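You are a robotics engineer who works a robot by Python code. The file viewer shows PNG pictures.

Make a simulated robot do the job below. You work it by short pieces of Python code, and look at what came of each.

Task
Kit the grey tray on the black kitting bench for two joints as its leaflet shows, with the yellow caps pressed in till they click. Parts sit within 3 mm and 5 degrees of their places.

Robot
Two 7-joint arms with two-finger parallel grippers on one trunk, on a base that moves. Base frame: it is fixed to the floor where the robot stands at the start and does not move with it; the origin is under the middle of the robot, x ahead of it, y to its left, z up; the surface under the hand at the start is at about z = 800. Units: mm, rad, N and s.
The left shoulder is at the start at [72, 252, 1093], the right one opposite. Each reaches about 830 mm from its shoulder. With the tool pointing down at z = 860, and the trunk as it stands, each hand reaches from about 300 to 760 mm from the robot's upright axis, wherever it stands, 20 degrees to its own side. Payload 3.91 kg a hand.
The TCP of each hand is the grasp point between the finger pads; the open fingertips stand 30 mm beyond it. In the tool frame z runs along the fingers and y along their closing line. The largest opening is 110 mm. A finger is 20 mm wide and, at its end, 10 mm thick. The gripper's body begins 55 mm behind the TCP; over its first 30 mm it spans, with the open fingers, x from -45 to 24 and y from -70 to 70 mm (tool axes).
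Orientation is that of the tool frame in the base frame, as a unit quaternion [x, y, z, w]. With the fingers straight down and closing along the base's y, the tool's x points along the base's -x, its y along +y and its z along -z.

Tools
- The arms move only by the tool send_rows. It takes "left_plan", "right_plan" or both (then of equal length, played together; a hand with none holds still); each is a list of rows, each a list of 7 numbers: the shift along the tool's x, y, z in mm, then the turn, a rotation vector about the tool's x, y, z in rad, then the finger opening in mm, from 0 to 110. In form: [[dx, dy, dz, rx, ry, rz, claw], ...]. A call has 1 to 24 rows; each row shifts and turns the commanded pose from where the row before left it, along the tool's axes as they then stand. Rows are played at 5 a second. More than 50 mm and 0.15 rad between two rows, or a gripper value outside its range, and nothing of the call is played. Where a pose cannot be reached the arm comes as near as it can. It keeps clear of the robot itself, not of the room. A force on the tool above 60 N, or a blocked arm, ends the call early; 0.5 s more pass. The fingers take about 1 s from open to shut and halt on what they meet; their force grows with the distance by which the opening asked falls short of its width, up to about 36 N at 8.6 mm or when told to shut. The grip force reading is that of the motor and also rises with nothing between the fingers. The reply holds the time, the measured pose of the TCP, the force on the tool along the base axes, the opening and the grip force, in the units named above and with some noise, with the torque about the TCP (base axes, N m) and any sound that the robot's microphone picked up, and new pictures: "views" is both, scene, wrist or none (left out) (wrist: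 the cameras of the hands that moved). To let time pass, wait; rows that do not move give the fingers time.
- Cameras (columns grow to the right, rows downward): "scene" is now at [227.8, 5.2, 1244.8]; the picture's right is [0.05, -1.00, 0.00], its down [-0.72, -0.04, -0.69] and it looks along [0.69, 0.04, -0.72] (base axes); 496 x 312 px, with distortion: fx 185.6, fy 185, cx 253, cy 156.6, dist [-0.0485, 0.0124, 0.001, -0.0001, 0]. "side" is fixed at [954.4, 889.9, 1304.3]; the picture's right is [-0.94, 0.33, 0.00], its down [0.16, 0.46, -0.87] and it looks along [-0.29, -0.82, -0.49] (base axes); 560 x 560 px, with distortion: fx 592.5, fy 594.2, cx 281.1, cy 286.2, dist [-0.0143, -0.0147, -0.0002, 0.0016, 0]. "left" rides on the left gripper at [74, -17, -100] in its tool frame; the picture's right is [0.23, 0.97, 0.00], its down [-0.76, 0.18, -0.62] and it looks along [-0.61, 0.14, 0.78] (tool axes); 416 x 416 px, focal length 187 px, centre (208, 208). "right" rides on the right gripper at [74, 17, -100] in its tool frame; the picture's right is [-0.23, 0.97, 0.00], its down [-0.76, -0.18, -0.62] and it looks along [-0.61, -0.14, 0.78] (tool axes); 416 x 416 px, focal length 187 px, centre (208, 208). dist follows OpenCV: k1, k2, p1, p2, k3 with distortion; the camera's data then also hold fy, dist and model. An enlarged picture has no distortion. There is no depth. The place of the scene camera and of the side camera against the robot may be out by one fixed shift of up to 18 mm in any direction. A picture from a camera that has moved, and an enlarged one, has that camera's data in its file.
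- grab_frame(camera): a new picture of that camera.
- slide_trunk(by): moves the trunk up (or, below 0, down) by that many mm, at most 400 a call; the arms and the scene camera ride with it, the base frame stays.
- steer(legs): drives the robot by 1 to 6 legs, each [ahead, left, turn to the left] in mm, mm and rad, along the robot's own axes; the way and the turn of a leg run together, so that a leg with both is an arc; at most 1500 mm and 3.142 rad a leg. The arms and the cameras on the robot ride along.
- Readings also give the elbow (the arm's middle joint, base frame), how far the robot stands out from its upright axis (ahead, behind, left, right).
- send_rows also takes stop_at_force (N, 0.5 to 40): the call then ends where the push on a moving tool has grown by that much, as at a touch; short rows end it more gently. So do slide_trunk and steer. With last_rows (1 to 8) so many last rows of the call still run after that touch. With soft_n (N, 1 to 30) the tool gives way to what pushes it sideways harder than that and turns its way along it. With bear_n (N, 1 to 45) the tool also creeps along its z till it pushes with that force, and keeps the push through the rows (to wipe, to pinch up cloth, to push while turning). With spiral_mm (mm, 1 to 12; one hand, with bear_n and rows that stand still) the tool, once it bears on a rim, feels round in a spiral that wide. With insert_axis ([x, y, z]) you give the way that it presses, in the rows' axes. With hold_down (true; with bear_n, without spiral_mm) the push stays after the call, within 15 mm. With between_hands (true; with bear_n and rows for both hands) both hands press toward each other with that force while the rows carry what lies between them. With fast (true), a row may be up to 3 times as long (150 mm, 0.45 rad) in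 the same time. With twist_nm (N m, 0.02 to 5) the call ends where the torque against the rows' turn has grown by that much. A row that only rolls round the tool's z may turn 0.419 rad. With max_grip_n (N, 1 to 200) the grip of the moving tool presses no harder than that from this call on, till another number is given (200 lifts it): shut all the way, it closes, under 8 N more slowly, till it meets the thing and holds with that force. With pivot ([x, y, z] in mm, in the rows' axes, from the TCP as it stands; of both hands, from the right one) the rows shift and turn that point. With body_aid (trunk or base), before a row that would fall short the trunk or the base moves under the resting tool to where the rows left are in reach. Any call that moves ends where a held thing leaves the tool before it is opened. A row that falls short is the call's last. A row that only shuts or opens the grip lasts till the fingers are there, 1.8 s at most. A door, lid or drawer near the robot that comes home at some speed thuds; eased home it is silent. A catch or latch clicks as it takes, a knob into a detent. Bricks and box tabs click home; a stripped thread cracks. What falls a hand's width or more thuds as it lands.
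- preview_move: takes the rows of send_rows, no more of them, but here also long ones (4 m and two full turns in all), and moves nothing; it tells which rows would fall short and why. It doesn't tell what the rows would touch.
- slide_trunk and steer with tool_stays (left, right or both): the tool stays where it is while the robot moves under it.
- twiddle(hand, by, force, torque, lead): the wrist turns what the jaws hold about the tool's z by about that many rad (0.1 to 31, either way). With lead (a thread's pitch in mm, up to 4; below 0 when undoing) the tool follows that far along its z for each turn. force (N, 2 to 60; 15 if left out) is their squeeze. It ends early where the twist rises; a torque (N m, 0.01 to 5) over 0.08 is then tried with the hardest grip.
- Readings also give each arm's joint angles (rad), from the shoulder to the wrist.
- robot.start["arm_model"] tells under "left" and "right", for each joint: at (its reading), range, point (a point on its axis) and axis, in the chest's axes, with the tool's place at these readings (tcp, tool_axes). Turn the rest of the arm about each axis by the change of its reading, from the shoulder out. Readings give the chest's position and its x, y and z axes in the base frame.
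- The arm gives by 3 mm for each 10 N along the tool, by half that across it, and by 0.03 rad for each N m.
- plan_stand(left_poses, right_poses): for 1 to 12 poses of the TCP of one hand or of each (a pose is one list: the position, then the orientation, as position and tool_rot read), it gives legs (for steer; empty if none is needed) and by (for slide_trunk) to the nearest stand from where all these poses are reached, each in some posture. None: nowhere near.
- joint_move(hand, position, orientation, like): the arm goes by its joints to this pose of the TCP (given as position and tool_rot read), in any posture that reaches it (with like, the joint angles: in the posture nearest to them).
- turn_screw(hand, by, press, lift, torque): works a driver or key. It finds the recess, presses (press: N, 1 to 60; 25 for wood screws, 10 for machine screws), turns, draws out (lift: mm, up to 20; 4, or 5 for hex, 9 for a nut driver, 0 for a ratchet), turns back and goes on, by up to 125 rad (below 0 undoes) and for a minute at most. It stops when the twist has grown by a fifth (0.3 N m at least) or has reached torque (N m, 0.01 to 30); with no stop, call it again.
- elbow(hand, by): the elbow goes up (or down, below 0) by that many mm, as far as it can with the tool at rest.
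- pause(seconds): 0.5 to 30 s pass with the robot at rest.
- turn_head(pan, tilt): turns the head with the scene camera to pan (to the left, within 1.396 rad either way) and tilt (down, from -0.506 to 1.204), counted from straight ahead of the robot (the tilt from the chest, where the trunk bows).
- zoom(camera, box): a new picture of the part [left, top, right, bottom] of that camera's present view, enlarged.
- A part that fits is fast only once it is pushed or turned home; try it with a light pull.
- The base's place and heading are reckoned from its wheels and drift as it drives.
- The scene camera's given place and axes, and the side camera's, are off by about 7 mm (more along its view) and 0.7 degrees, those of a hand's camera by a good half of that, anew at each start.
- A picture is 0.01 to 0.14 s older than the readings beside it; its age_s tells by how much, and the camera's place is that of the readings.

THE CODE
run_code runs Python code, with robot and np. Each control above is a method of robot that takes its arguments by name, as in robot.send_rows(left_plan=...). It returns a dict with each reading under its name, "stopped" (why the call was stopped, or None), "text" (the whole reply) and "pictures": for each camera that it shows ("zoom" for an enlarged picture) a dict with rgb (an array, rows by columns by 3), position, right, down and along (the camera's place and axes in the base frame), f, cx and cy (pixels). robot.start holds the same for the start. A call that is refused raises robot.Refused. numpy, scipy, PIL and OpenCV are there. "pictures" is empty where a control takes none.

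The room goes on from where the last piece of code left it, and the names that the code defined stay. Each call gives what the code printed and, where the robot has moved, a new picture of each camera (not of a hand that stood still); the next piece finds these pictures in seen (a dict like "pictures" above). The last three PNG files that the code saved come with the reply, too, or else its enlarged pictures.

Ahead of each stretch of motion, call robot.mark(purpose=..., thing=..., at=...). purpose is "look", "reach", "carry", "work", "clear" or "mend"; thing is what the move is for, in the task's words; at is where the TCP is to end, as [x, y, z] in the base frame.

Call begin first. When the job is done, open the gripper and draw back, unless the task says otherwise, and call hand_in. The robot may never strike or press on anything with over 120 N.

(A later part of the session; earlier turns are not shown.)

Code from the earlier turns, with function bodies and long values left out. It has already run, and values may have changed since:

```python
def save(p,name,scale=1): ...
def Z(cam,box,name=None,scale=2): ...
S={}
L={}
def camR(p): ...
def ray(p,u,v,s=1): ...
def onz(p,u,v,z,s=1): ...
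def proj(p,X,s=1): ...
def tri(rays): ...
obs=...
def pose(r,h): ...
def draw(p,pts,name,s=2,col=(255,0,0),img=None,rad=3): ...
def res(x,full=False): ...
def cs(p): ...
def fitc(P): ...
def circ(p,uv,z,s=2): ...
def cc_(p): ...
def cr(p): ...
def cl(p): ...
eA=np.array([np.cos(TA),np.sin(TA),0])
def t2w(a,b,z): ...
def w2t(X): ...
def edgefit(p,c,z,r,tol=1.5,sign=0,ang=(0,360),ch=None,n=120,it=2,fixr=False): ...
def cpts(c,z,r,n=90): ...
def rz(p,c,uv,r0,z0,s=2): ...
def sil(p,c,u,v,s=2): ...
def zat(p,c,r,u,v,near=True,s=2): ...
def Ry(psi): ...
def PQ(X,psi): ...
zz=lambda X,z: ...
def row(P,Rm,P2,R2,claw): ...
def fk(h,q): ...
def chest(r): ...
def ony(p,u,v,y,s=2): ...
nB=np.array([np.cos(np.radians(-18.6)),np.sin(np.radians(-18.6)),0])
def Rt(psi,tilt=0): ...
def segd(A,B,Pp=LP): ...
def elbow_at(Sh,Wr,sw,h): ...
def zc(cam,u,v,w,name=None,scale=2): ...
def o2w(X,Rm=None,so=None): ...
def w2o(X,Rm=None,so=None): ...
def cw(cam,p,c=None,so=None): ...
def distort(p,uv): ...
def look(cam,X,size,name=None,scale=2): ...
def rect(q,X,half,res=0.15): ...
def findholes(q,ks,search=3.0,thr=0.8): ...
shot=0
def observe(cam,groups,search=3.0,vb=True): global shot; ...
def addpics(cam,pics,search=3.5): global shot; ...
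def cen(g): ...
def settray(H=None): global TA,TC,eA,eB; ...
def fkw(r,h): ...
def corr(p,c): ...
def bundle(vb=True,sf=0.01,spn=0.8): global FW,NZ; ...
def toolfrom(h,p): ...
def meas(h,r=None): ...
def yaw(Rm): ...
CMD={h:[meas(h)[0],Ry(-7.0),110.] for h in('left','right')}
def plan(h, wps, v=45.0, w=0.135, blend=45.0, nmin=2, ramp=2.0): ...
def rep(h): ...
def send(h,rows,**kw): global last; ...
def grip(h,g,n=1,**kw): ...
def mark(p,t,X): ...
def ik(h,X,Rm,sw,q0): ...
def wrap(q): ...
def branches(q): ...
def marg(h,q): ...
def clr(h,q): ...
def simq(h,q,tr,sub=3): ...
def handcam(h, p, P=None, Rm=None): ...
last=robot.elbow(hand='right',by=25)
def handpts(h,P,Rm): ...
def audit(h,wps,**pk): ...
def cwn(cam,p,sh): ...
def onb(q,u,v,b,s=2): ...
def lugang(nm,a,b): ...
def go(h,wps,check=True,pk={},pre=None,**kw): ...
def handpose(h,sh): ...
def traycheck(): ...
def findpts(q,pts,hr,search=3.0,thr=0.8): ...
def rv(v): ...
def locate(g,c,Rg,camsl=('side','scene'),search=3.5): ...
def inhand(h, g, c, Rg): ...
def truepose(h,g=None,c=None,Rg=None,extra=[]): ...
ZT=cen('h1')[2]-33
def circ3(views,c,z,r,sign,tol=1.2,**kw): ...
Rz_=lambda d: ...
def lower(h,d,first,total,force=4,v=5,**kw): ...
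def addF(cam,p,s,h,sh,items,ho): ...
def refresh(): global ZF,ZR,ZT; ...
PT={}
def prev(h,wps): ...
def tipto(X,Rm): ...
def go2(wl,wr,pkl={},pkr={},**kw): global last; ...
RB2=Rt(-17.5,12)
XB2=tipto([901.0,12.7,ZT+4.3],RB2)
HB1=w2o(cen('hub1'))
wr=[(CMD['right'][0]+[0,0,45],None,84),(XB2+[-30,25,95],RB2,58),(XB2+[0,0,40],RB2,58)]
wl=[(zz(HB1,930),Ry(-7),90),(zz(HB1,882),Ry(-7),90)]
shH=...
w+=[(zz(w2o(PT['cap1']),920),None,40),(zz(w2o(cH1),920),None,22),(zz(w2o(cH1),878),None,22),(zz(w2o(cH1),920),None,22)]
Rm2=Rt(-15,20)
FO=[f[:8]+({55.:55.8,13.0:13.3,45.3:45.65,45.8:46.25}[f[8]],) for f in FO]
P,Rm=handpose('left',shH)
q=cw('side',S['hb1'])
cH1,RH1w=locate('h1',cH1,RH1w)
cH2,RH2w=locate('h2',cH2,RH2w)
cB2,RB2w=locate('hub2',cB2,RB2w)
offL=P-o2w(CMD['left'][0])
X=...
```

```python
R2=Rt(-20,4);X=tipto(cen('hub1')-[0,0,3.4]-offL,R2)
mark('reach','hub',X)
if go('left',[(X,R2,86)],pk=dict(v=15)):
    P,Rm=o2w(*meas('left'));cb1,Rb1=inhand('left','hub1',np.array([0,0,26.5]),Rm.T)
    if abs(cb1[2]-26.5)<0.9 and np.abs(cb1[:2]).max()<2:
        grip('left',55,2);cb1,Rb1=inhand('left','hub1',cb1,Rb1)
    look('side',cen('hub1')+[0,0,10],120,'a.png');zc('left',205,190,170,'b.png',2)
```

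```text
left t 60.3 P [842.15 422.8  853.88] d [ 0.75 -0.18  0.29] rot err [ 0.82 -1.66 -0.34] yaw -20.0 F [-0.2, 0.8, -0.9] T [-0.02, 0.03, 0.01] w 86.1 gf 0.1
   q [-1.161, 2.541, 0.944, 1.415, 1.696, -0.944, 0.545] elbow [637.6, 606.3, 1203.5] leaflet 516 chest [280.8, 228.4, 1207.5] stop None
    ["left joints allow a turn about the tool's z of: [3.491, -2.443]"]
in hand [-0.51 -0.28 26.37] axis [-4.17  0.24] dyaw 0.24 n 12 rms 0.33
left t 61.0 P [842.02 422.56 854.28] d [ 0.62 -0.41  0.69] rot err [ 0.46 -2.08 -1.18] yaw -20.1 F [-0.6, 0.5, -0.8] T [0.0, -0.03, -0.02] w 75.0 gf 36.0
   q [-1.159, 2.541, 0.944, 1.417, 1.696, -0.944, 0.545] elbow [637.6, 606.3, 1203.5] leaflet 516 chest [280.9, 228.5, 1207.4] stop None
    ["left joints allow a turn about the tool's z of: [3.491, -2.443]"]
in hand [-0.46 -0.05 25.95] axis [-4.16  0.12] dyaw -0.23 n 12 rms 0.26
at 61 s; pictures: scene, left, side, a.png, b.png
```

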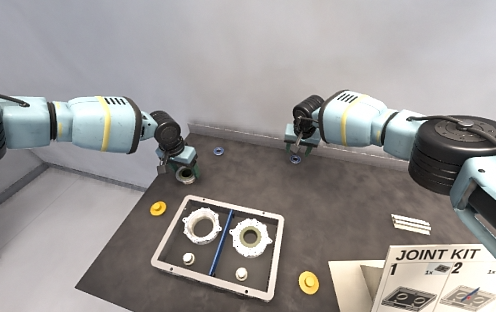

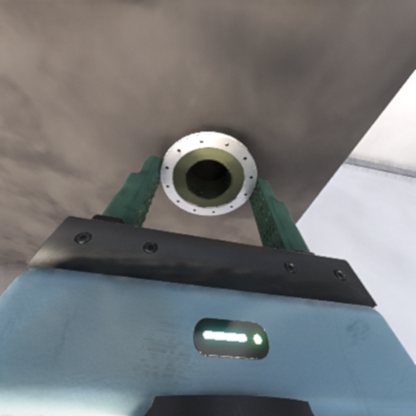

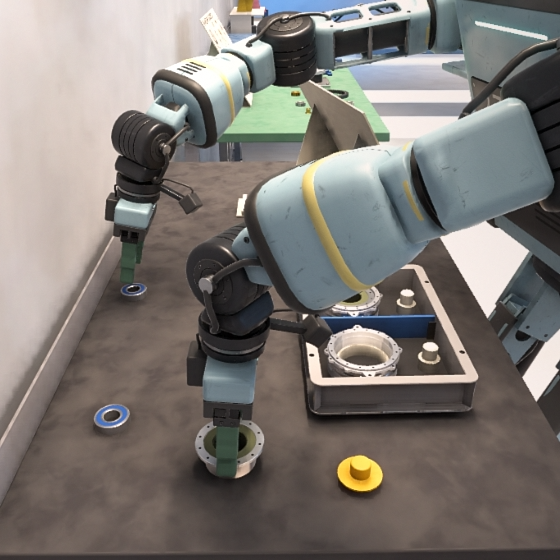

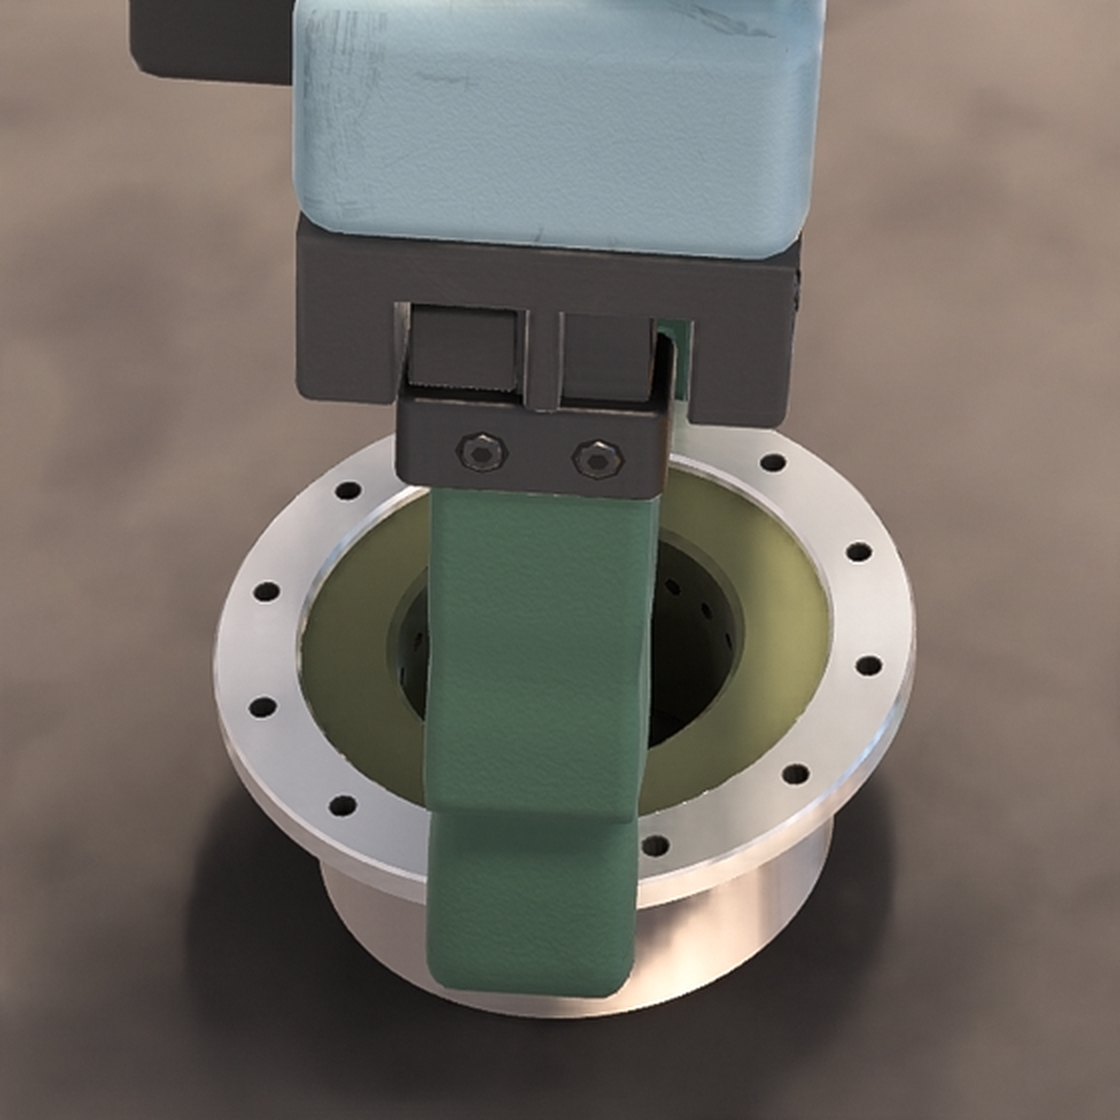

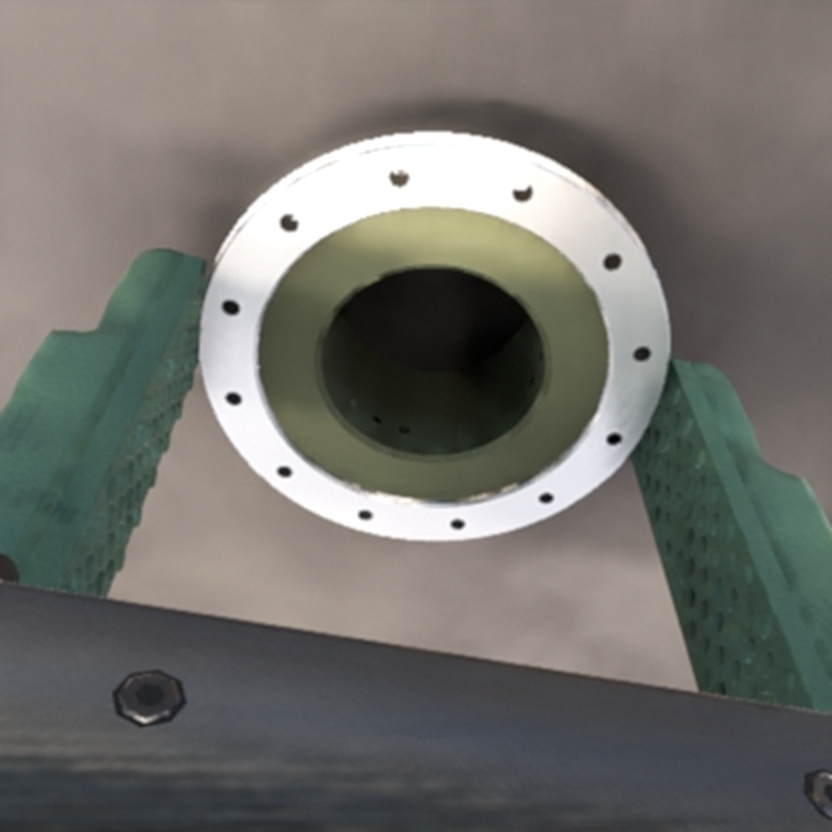

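```python
RPl=Rt(yaw(Rz_(-36.6)@Rb1.T),4.0)
Xw=cH1+[-0.8,0,4]-RPl@cb1;XG,RG=w2o(Xw,RPl);P=CMD['left'][0]
wps=[(P+[0,0,50],None,None),(zz(P,933)+[-35,-10,0],None,None),(zz(XG,933),RG,None),(zz(XG,907),RG,None)]
audit('left',wps,blend=20,v=35);print(prev('left',wps+[(XG,RG,None)]))
mark('carry','hub',XG)
if go('left',wps,pk=dict(blend=20,v=35)):
    cb1,Rb1=inhand('left','hub1',cb1,Rb1);Pt,Rt_=truepose('left','hub1',cb1,Rb1,extra=[('h1',cH1,RH1w),('h2',cH2,RH2w)])
    look('side',t2w(26,69,860),160,'a.png')
```

```text
rows 11 hand-leaflet 292 max a 711 arm-leaflet 377 joint margin 0.01 end q [-0.97  2.51  0.9   2.2   1.39 -0.98  0.69]
every row is in reach
left t 63.6 P [642.74 344.22 907.65] d [ 0.12 -0.27  0.65] rot err [0.17 3.04 5.65] yaw -56.3 F [0.7, 0.0, -2.0] T [0.01, 0.01, -0.02] w 75.0 gf 35.6
   q [-0.965, 2.508, 0.902, 2.199, 1.396, -0.981, 0.693] elbow [628.3, 618.6, 1258.2] leaflet 377 chest [281.0, 228.6, 1207.2] stop None
    ["left joints allow a turn about the tool's z of: [3.665, -2.269]"]
in hand [-0.46 -0.06 26.01] axis [-4.18  0.15] dyaw 0.03 n 11 rms 0.32
hand (tray frame) [ 24.96  71.17 908.06] vs reading [1.08 0.73 0.4 ] [-0.22  0.26 -0.32] yaw -56.33 views [8, 7] 7 rms 0.18
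part (tray frame) [ 26.61  69.67 882.14] rot [-36.32   0.42   0.07]
at 64 s; pictures: scene, left, side, a.png
```

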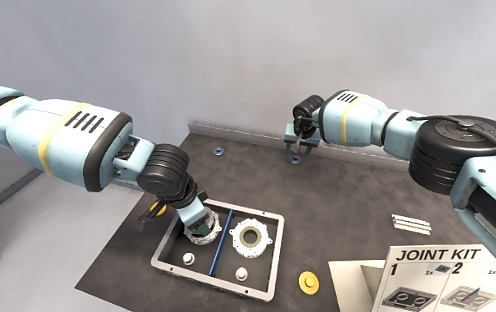

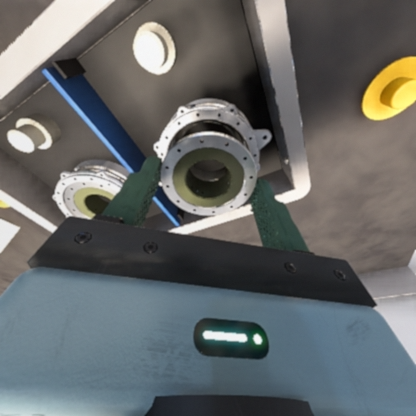

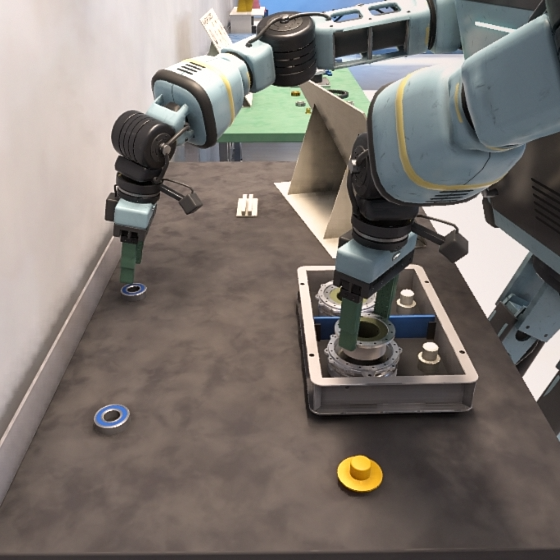

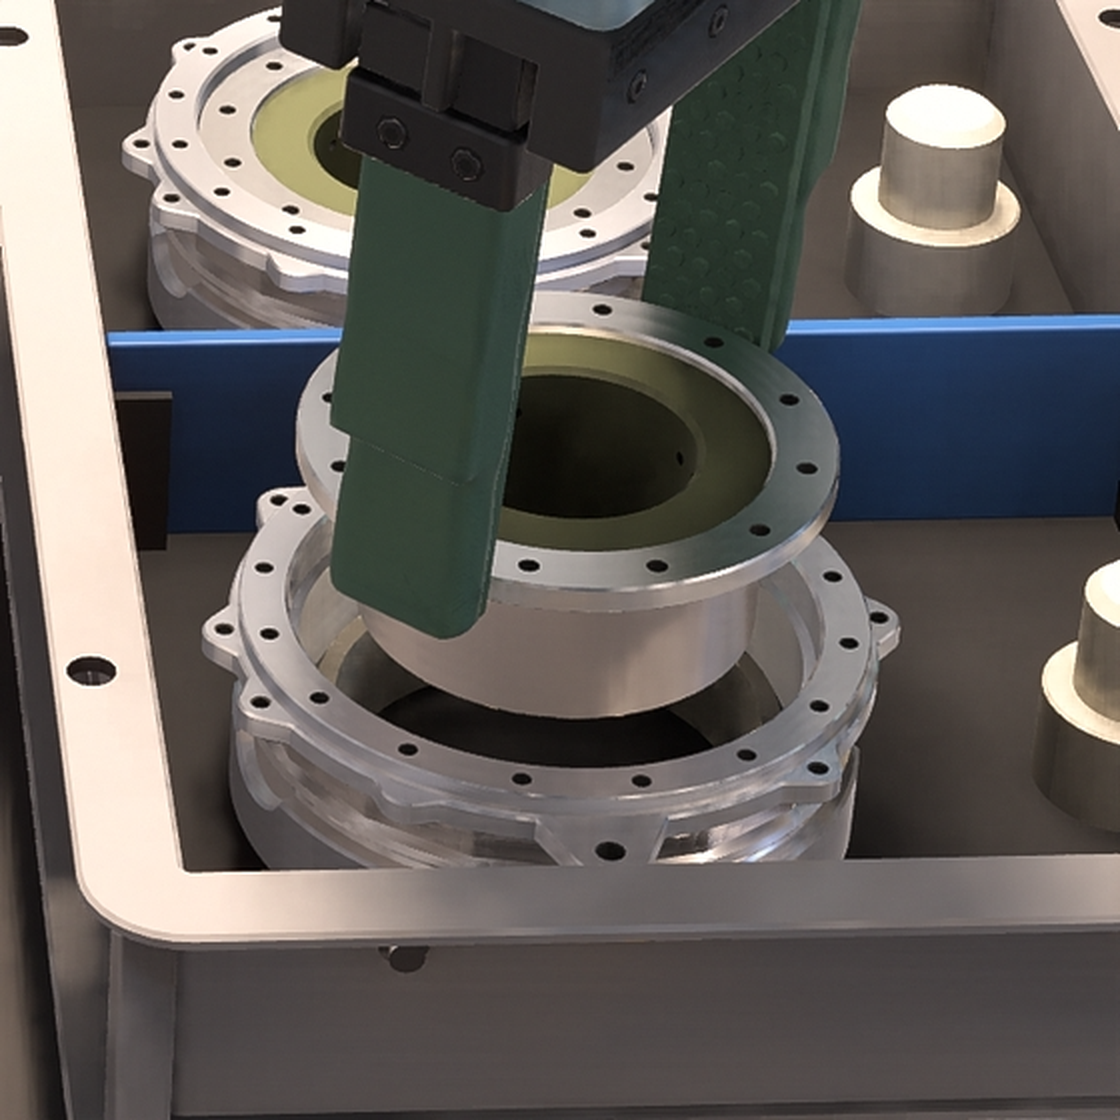

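```python
d=(cH1-0.15*eA-(Pt+Rt_@cb1))*[1,1,0]
mark('carry','hub',CMD['left'][0]+d-[0,0,25])
lower('left',d,10,28,force=3)
cb1,Rb1=inhand('left','hub1',cb1,Rb1);Pt,Rt_=truepose('left','hub1',cb1,Rb1,extra=[('h1',cH1,RH1w),('h2',cH2,RH2w)]);print(w2t(cH1))
look('side',t2w(26,69,860),160,'a.png');zc('left',205,190,170,'b.png',2);
```

```text
left t 65.5 P [642.53 342.44 883.13] d [ 0.38 -1.64  0.  ] rot err [0.68 0.97 6.97] yaw -56.2 F [0.5, 0.6, -2.3] T [-0.06, -0.03, 0.03] w 75.0 gf 36.1
   q [-1.014, 2.536, 0.874, 2.169, 1.333, -0.949, 0.724] elbow [634.0, 612.2, 1242.8] leaflet 374 chest [280.9, 228.5, 1207.1] stop stopped in row 6 (left hand): the force on the tool changed by as much as was asked; the commanded pose now lies on the row's line, as far along as the tool got
    ["left joints allow a turn about the tool's z of: [3.665, -2.269]", "stopped in row 6 (left hand): the force on the tool changed by as much as was asked; the commanded pose now lies on the row's line, as far along as the tool got"]
   sank 23.87199096346103
in hand [-0.46 -0.07 26.01] axis [-4.32  0.13] dyaw -0.01 n 12 rms 0.14
hand (tray frame) [ 25.01  70.27 883.62] vs reading [1.07 1.64 0.49] [ 1.33 -0.45 -0.02] yaw -56.24 views [7, 6] 7 rms 0.29
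part (tray frame) [ 26.71  68.84 857.7 ] rot [-36.22   0.32   0.32]
[ 26.44  69.13 852.12]
at 66 s; pictures: scene, left, side, a.png, b.png
```

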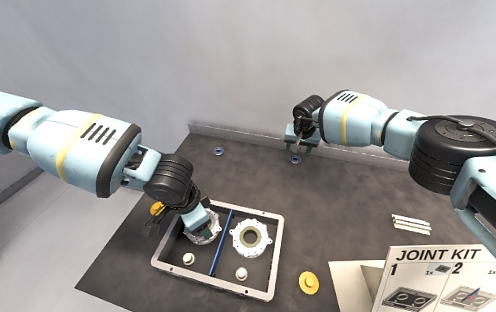

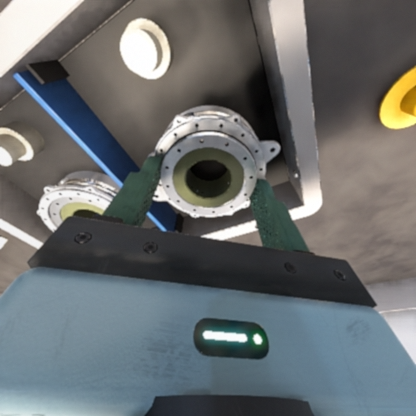

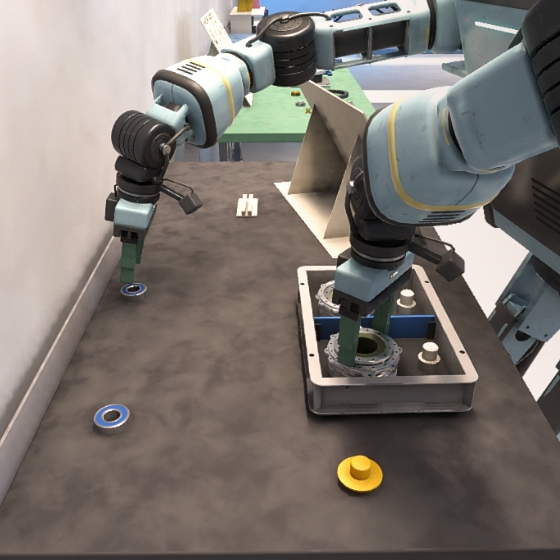

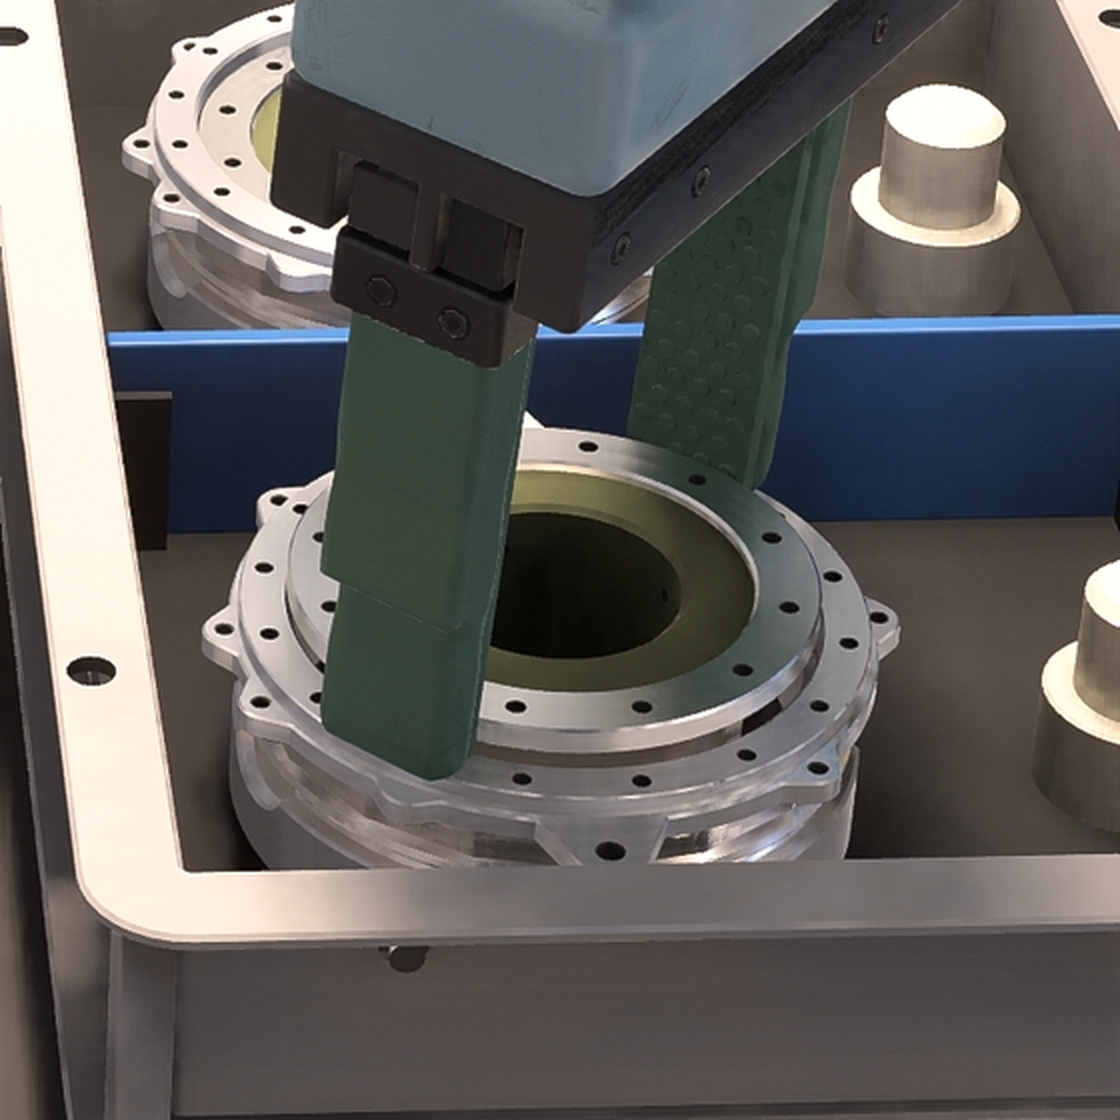

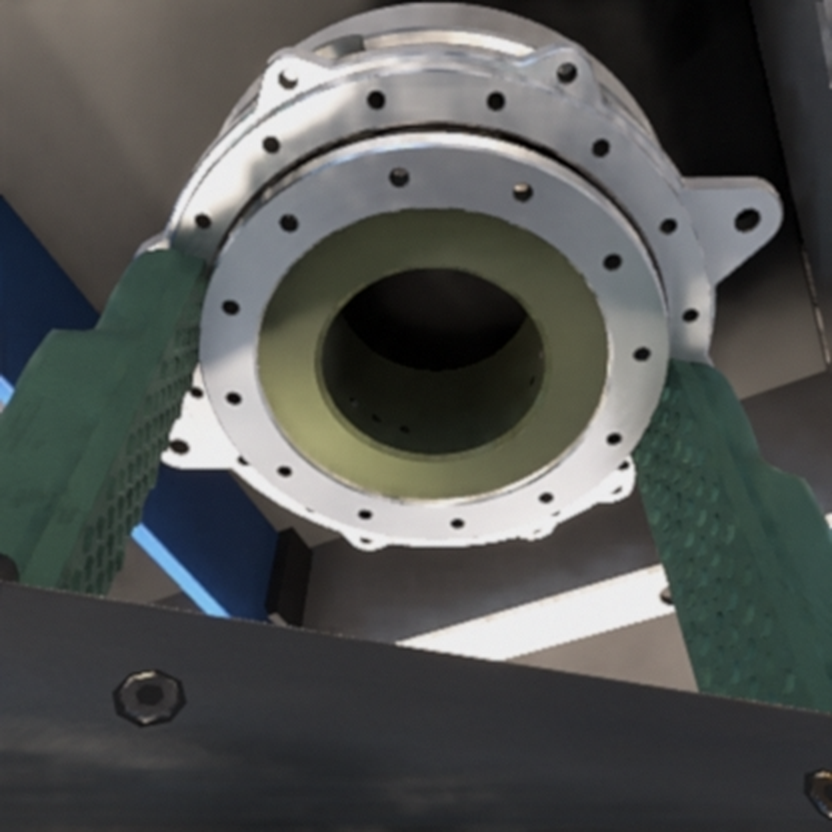

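```python
d=(cH1-(Pt+Rt_@cb1))*[1,1,0]*0.9;P,Rm,g=CMD['left']
mark('carry','hub',P+d)
send('left',[row(P,Rm,P+d,Rm,g),[0,0,0,0,0,0,g],[0,0,0,0,0,0,84]]);CMD['left']=[P+d,Rm,84];rep('left')
look('side',t2w(26,69,860),160,'a.png');zc('left',205,190,170,'b.png',2)
cB1,RB1w=locate('hub1',cH1+[0,0,-3],Rz_(-36.3),('side',),4)
```

```text
left t 66.4 P [642.55 342.51 882.9 ] d [ 0.55 -1.89 -0.23] rot err [ 2.44  1.76 -2.79] yaw -56.8 F [-0.1, -0.5, 0.1] T [0.02, 0.01, -0.01] w 83.7 gf 0.0
   q [-1.014, 2.536, 0.873, 2.168, 1.335, -0.948, 0.714] elbow [633.5, 610.2, 1243.2] leaflet 374 chest [281.0, 228.5, 1207.2] stop None
    ["left joints allow a turn about the tool's z of: [3.665, -2.269]"]
hub1 at [644.75 338.26 848.92] tray [ 26.11  68.65 848.92] rot [-36.58   0.01  -0.  ] n [7] rms 0.1
at 66 s; pictures: scene, left, side, a.png, b.png
```

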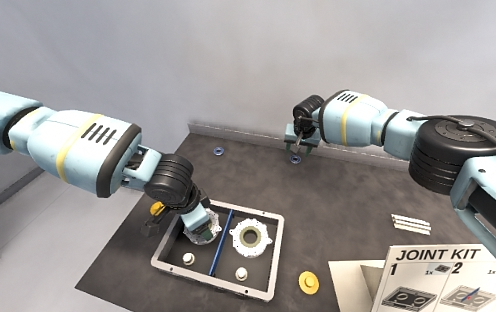

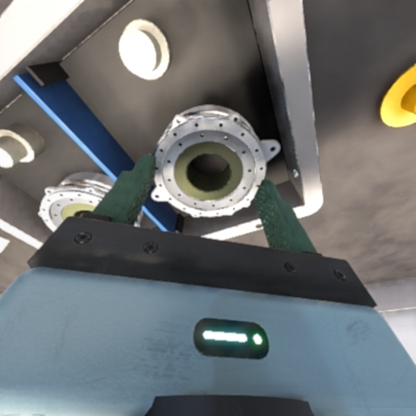

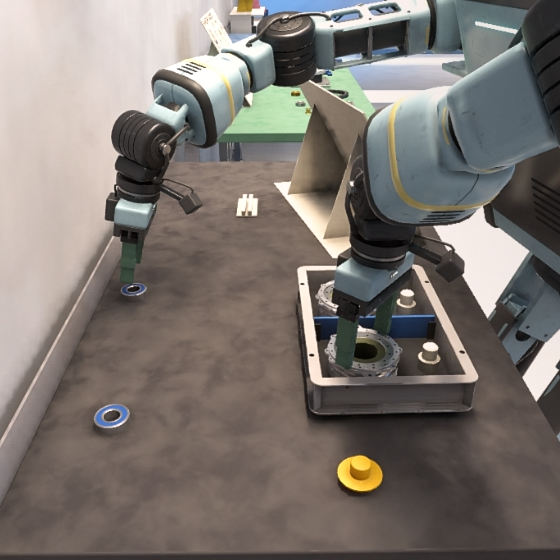

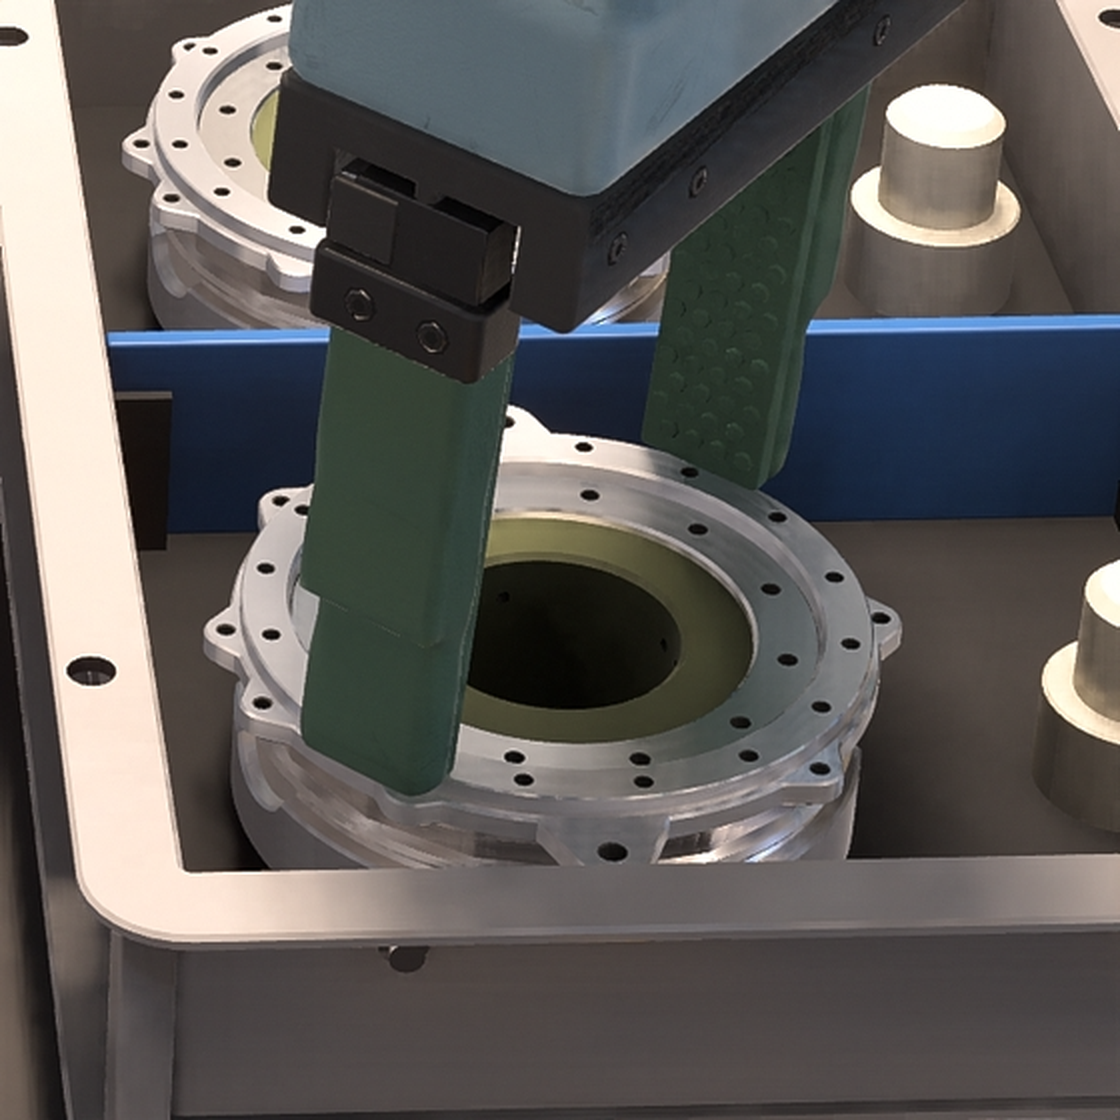

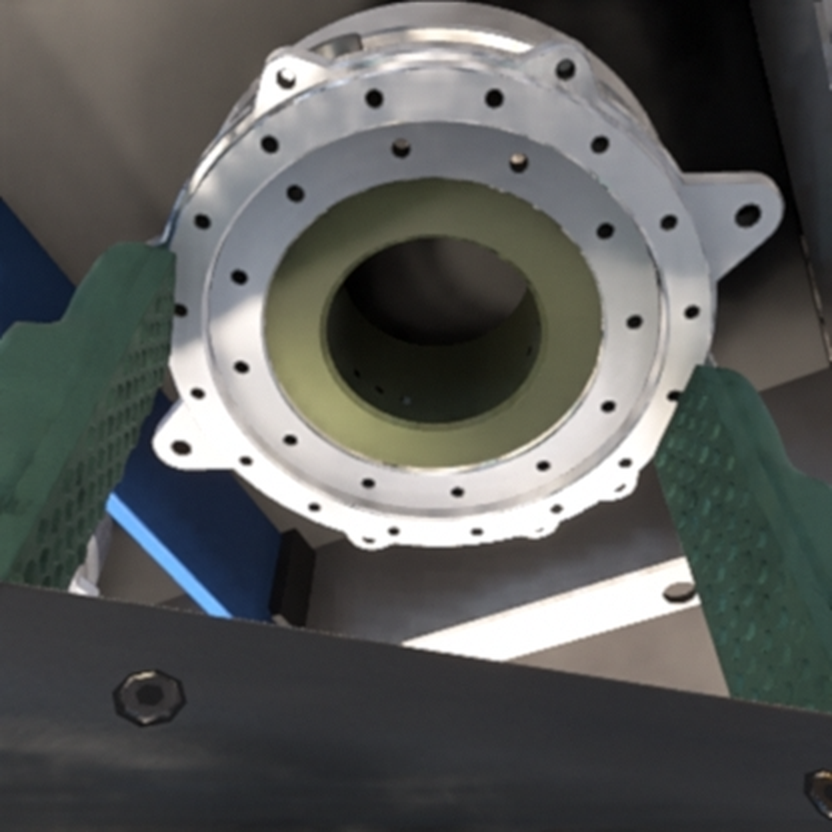

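```python
ql=np.array(last['left_joint angles']);cp,cR=chest(last)
def flip(q):z=np.array(q);z[:3]=[q[0]+np.pi,np.pi-q[1],q[2]-np.pi];return z
def jpath(q0,q1):
    o=[fk('left',q0+(q1-q0)*t) for t in np.linspace(0,1,41)];Pp=np.array([cp+cR@a[0] for a in o]);d=Pp[-1]-Pp[0];t=np.clip((Pp-Pp[0])@d/(d@d+1e-9),0,1);dev=np.linalg.norm(Pp-Pp[0]-t[:,None]*d,axis=1)
    hp=np.concatenate([handpts('left',cp+cR@a[0],cR@a[1]) for a in o])
    return f'dev {dev.max():.0f} len {np.linalg.norm(np.diff(Pp,axis=0),axis=1).sum():.0f} min {Pp.min(0)} max {Pp.max(0)} hand zmin {hp[:,2].min():.0f} amax {(hp@nB).max():.0f} tilt {max(np.degrees(np.arccos(-(cR@a[1])[2,2])) for a in o):.0f}'
for S_ in[(645,345,960),(680,450,940),(690,520,930),(650,560,930),(620,600,930),(600,640,930)]:
    rows,tr=plan('left',[(CMD['left'][0]+[0,0,40],None,None),(S_,Ry(-50),None)]);q0=simq('left',ql,tr)[-1];print(S_,q0)
    for sw in(10,20,30):
        q1,c=ik('left',np.array([721,495,920.]),Ry(-50),sw,flip(q0));print('   ',sw,q1,round(marg('left',q1),2),jpath(q0,q1))
```

```text
(645, 345, 960) [-0.85  2.51  0.96  2.2   1.61 -1.09  0.71]
code62:7: RuntimeWarning: invalid value encountered in arccos
  return f'dev {dev.max():.0f} len {np.linalg.norm(np.diff(Pp,axis=0),axis=1).sum():.0f} min {Pp.min(0)} max {Pp.max(0)} hand zmin {hp[:,2].min():.0f} amax {(hp@nB).max():.0f} tilt {max(np.degrees(np.arccos(-(cR@a[1])[2,2])) for a in o):.0f}'
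    10 [ 1.92  1.09 -1.86  1.98  1.46 -1.31  0.16] 0.53 dev 210 len 631 min [644.96 344.98 905.99] max [ 721.    683.89 1028.68] hand zmin 867 amax 600 tilt nan
    20 [ 2.17  1.03 -2.19  1.98  1.54 -1.16  0.17] 0.38 dev 203 len 639 min [644.96 344.98 898.51] max [ 721.    677.38 1025.01] hand zmin 854 amax 600 tilt nan
    30 [ 2.36  0.93 -2.45  1.98  1.63 -1.01  0.17] 0.12 dev 192 len 660 min [644.96 344.98 890.86] max [ 721.    666.33 1019.03] hand zmin 841 amax 600 tilt nan
(680, 450, 940) [-0.8   2.23  0.81  2.15  1.57 -1.09  0.39]
    10 [ 1.92  1.09 -1.86  1.98  1.46 -1.31  0.16] 0.53 dev 183 len 458 min [659.38 449.98 896.06] max [721.   665.62 977.19] hand zmin 856 amax 600 tilt nan
    20 [ 2.17  1.03 -2.19  1.98  1.54 -1.16  0.17] 0.38 dev 176 len 473 min [656.12 449.98 887.66] max [721.   658.33 973.43] hand zmin 842 amax 600 tilt nan
    30 [ 2.36  0.93 -2.45  1.98  1.63 -1.01  0.17] 0.12 dev 166 len 503 min [653.51 449.98 879.35] max [721.   647.67 968.52] hand zmin 829 amax 600 tilt nan
(690, 520, 930) [-0.76  2.04  0.73  2.1   1.55 -1.11  0.17]
    10 [ 1.92  1.09 -1.86  1.98  1.46 -1.31  0.16] 0.53 dev 141 len 364 min [657.75 495.   888.78] max [721.   657.96 949.79] hand zmin 847 amax 600 tilt nan
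    20 [ 2.17  1.03 -2.19  1.98  1.54 -1.16  0.17] 0.38 dev 134 len 384 min [654.88 481.47 879.99] max [721.   650.59 946.57] hand zmin 834 amax 600 tilt nan
    30 [ 2.36  0.93 -2.45  1.98  1.63 -1.01  0.17] 0.12 dev 125 len 423 min [651.99 453.16 871.45] max [721.   641.67 942.89] hand zmin 821 amax 600 tilt nan
(650, 560, 930) [-0.65  1.82  0.64  2.22  1.46 -1.2   0.11]
    10 [ 1.92  1.09 -1.86  1.98  1.46 -1.31  0.16] 0.53 dev 61 len 250 min [641.73 492.06 887.66] max [721.   619.8  932.46] hand zmin 846 amax 600 tilt nan
    20 [ 2.17  1.03 -2.19  1.98  1.54 -1.16  0.17] 0.38 dev 57 len 278 min [638.09 471.23 880.21] max [721.   611.79 931.18] hand zmin 834 amax 600 tilt nan
    30 [ 2.36  0.93 -2.45  1.98  1.63 -1.01  0.17] 0.12 dev 88 len 328 min [634.01 438.45 873.43] max [721.   604.24 930.3 ] hand zmin 822 amax 600 tilt nan
(620, 600, 930) [-0.56  1.57  0.62  2.27  1.38 -1.35 -0.03]
    10 [ 1.92  1.09 -1.86  1.98  1.46 -1.31  0.16] 0.53 dev 47 len 204 min [619.92 483.31 888.16] max [721.   604.57 930.02] hand zmin 846 amax 600 tilt nan
    20 [ 2.17  1.03 -2.19  1.98  1.54 -1.16  0.17] 0.38 dev 72 len 250 min [618.83 455.63 882.67] max [721.   601.84 930.02] hand zmin 836 amax 600 tilt nan
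    30 [ 2.36  0.93 -2.45  1.98  1.63 -1.01  0.17] 0.12 dev 106 len 317 min [616.7  419.02 878.02] max [721.   600.57 930.02] hand zmin 828 amax 600 tilt nan
(600, 640, 930) [-0.55  1.34  0.69  2.27  1.33 -1.51 -0.21]
    10 [ 1.92  1.09 -1.86  1.98  1.46 -1.31  0.16] 0.53 dev 57 len 253 min [599.93 469.86 890.26] max [721.   639.98 930.01] hand zmin 848 amax 600 tilt nan
    20 [ 2.17  1.03 -2.19  1.98  1.54 -1.16  0.17] 0.38 dev 84 len 311 min [599.93 437.07 886.82] max [721.   639.98 930.01] hand zmin 841 amax 600 tilt nan
    30 [ 2.36  0.93 -2.45  1.98  1.63 -1.01  0.17] 0.12 dev 122 len 384 min [599.93 397.65 883.83] max [721.   639.98 930.01] hand zmin 835 amax 601 tilt nan
at 66 s; pictures: none, as the robot has not moved
```

```python
for k in('cap1','cap2'):PT[k],e=tri([ray(cw(c,p,so=np.zeros(3)),u,v,s) for c,p,u,v,s in obs[k]])
P=CMD['left'][0];C1=w2o(PT['cap1'])
mark('reach','yellow cap',zz(C1,841))
if go('left',[(P+[0,0,45],None,84),((665,535,950),Ry(-55),40)],pk=dict(blend=25)):
    q1,c=ik('left',zz(C1,935),Ry(-60),10,flip(np.array(last['left_joint angles'])));print(q1,jpath(np.array(last['left_joint angles']),q1))
    pq=PQ(zz(C1,935),-60)
    last=robot.joint_move(hand='left',position=pq[:3],orientation=pq[3:],like=[float(v) for v in q1]);CMD['left']=[zz(C1,935),Ry(-60),40];rep('left')
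    cH1,RH1w=locate('h1',cH1,RH1w);cB1,RB1w=locate('hub1',cB1,RB1w);traycheck()
```

```text
left t 68.6 P [664.7  534.69 949.57] d [-0.3  -0.31 -0.43] rot err [-1.05 -1.95  3.26] yaw -54.8 F [-0.1, 0.7, -0.7] T [0.01, 0.0, -0.04] w 38.9 gf 0.1
   q [-0.641, 1.932, 0.677, 2.201, 1.536, -1.183, 0.073] elbow [495.0, 763.9, 1256.6] leaflet 516 chest [281.2, 228.4, 1206.8] stop None
    ["left joints allow a turn about the tool's z of: [2.967, -2.793]"]
[ 1.97  1.1  -1.88  2.    1.49 -1.33 -0.02] dev 92 len 282 min [651.11 493.67 905.99] max [719.86 625.6  957.23] hand zmin 865 amax 604 tilt nan
left t 74.8 P [719.86 495.28 935.52] d [ 0.05 -0.31  0.52] rot err [-2.66  3.12  2.97] yaw -59.8 F [0.2, -0.1, 0.7] T [0.03, -0.01, -0.01] w 38.9 gf 0.0
   q [1.915, 1.105, -1.808, 1.998, 1.477, -1.356, -0.019] elbow [538.8, 737.1, 1193.4] leaflet 516 chest [280.8, 228.0, 1206.7] stop None
h1 at [644.9  338.84 852.65] tray [ 26.08  69.24 852.65] rot [65.64 -0.25 -0.04] n [16] rms 0.03
hub1 at [644.71 338.47 850.06] tray [ 26.01  68.83 850.06] rot [-36.64  -0.12  -0.21] n [12] rms 0.04
hFL [ 0.07 -0.05]; hFR [ 0.12 -0.1 ]; hNL [ 0.09 -0.05];
at 75 s; pictures: scene, left, side, 638_zoom.png, 640_zoom.png, 642_zoom.png
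```

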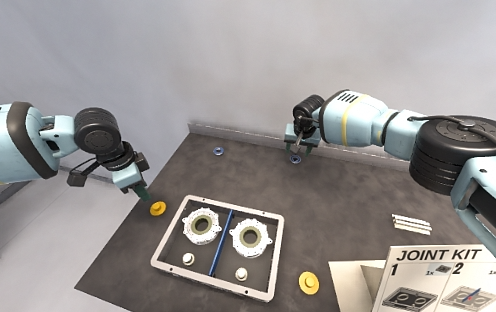

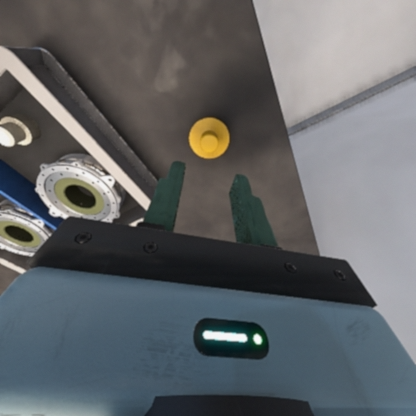

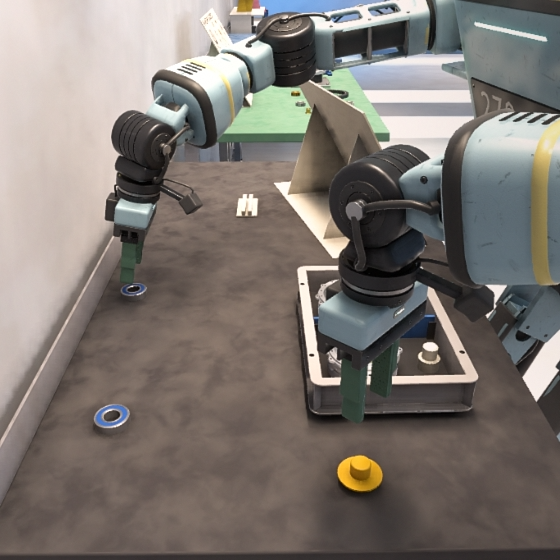

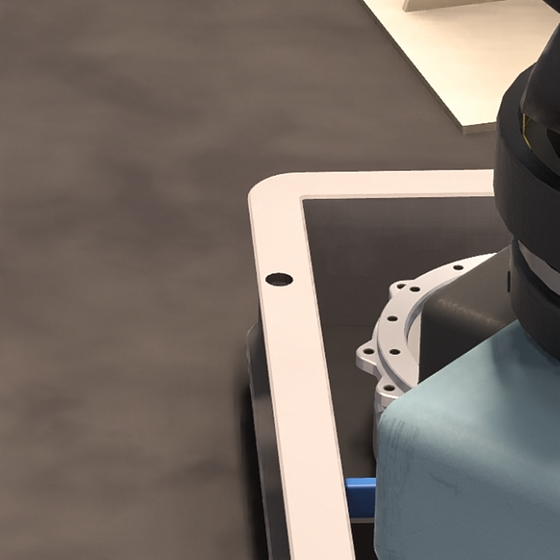

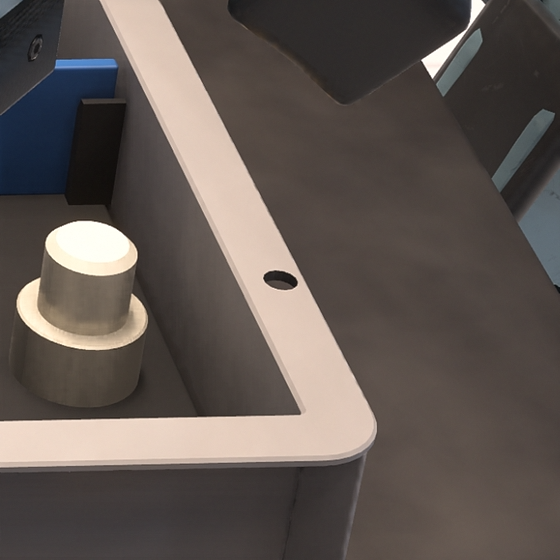

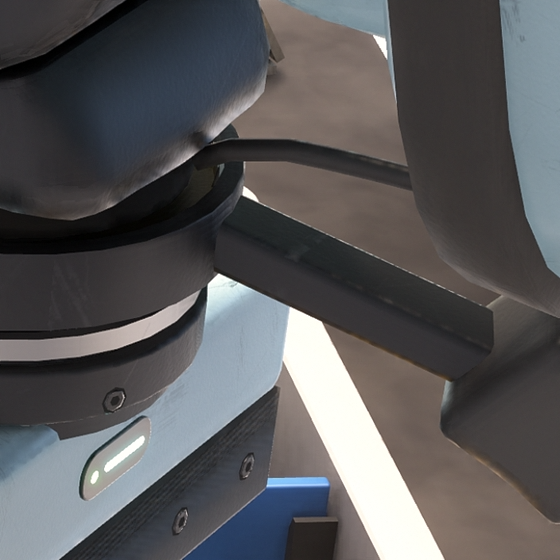

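```python
o=cw('scene',seen['scene'])['position']
cH1=o+(cH1-o)*(cH2[2]-o[2])/(cH1[2]-o[2]);cB1=o+(cB1-o)*(cB2[2]-o[2])/(cB1[2]-o[2]);RH1w=Rz_(65.64);RB1w=Rz_(-36.6);print(w2t(cH1),w2t(cB1))
EX=[('h1',cH1,RH1w),('h2',cH2,RH2w),('hub1',cB1,RB1w),('hub2',cB2,RB2w)]
Pt,Rt_=truepose('left',extra=EX)
YL=(0.6,0.4,-1)
def farside(q,c,half=85):
    a=np.degrees(np.arctan2(*(np.array(c)-q['position'])[1::-1]));return a
def disc(q,c,z,r=24.,skip=35,half=88,fixr=False):
    a=farside(q,c);return edgefit(q,c,z,r,1.5,-1,[(a-half,a-skip),(a+skip,a+half)],YL,n=50,it=3,fixr=fixr)
c=PT['cap1'];zd=ZT+9
qs=cw('side',look('side',c,80,'a.png'));qc=cw('scene',look('scene',c,80));qh=handcam('left',look('left',zz(c,810),70,'b.png'),Pt,Rt_)
for z in(zd-1,zd,zd+1):print(round(z,1),disc(qs,c,z),disc(qc,c,z,skip=45),disc(qh,c,z,skip=0))
```

```text
[ 26.28  69.46 852.06] [ 26.33  69.17 849.13]
hand (tray frame) [ 53.25 238.79 934.97] vs reading [ 1.08  1.17 -0.55] [ 0.19 -0.25 -0.79] yaw -59.91 views [13, 6, 11, 4] None rms 0.18
807.6 (array([720.89, 490.63]), 24.08, 0.0, 100) (array([723.09, 493.61]), 24.11, 0.0, 100) (array([722.46, 491.99]), 24.25, 0.01, 100)
808.6 (array([721.36, 491.46]), 24.03, 0.01, 100) (array([722.54, 493.09]), 24.07, 0.01, 100) (array([722.23, 492.23]), 24.14, 0.01, 100)
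809.6 (array([721.83, 492.27]), 23.98, 0.0, 100) (array([721.99, 492.57]), 24.03, 0.01, 100) (array([721.99, 492.48]), 24.05, 0.01, 100)
at 75 s; pictures: a.png, b.png
```

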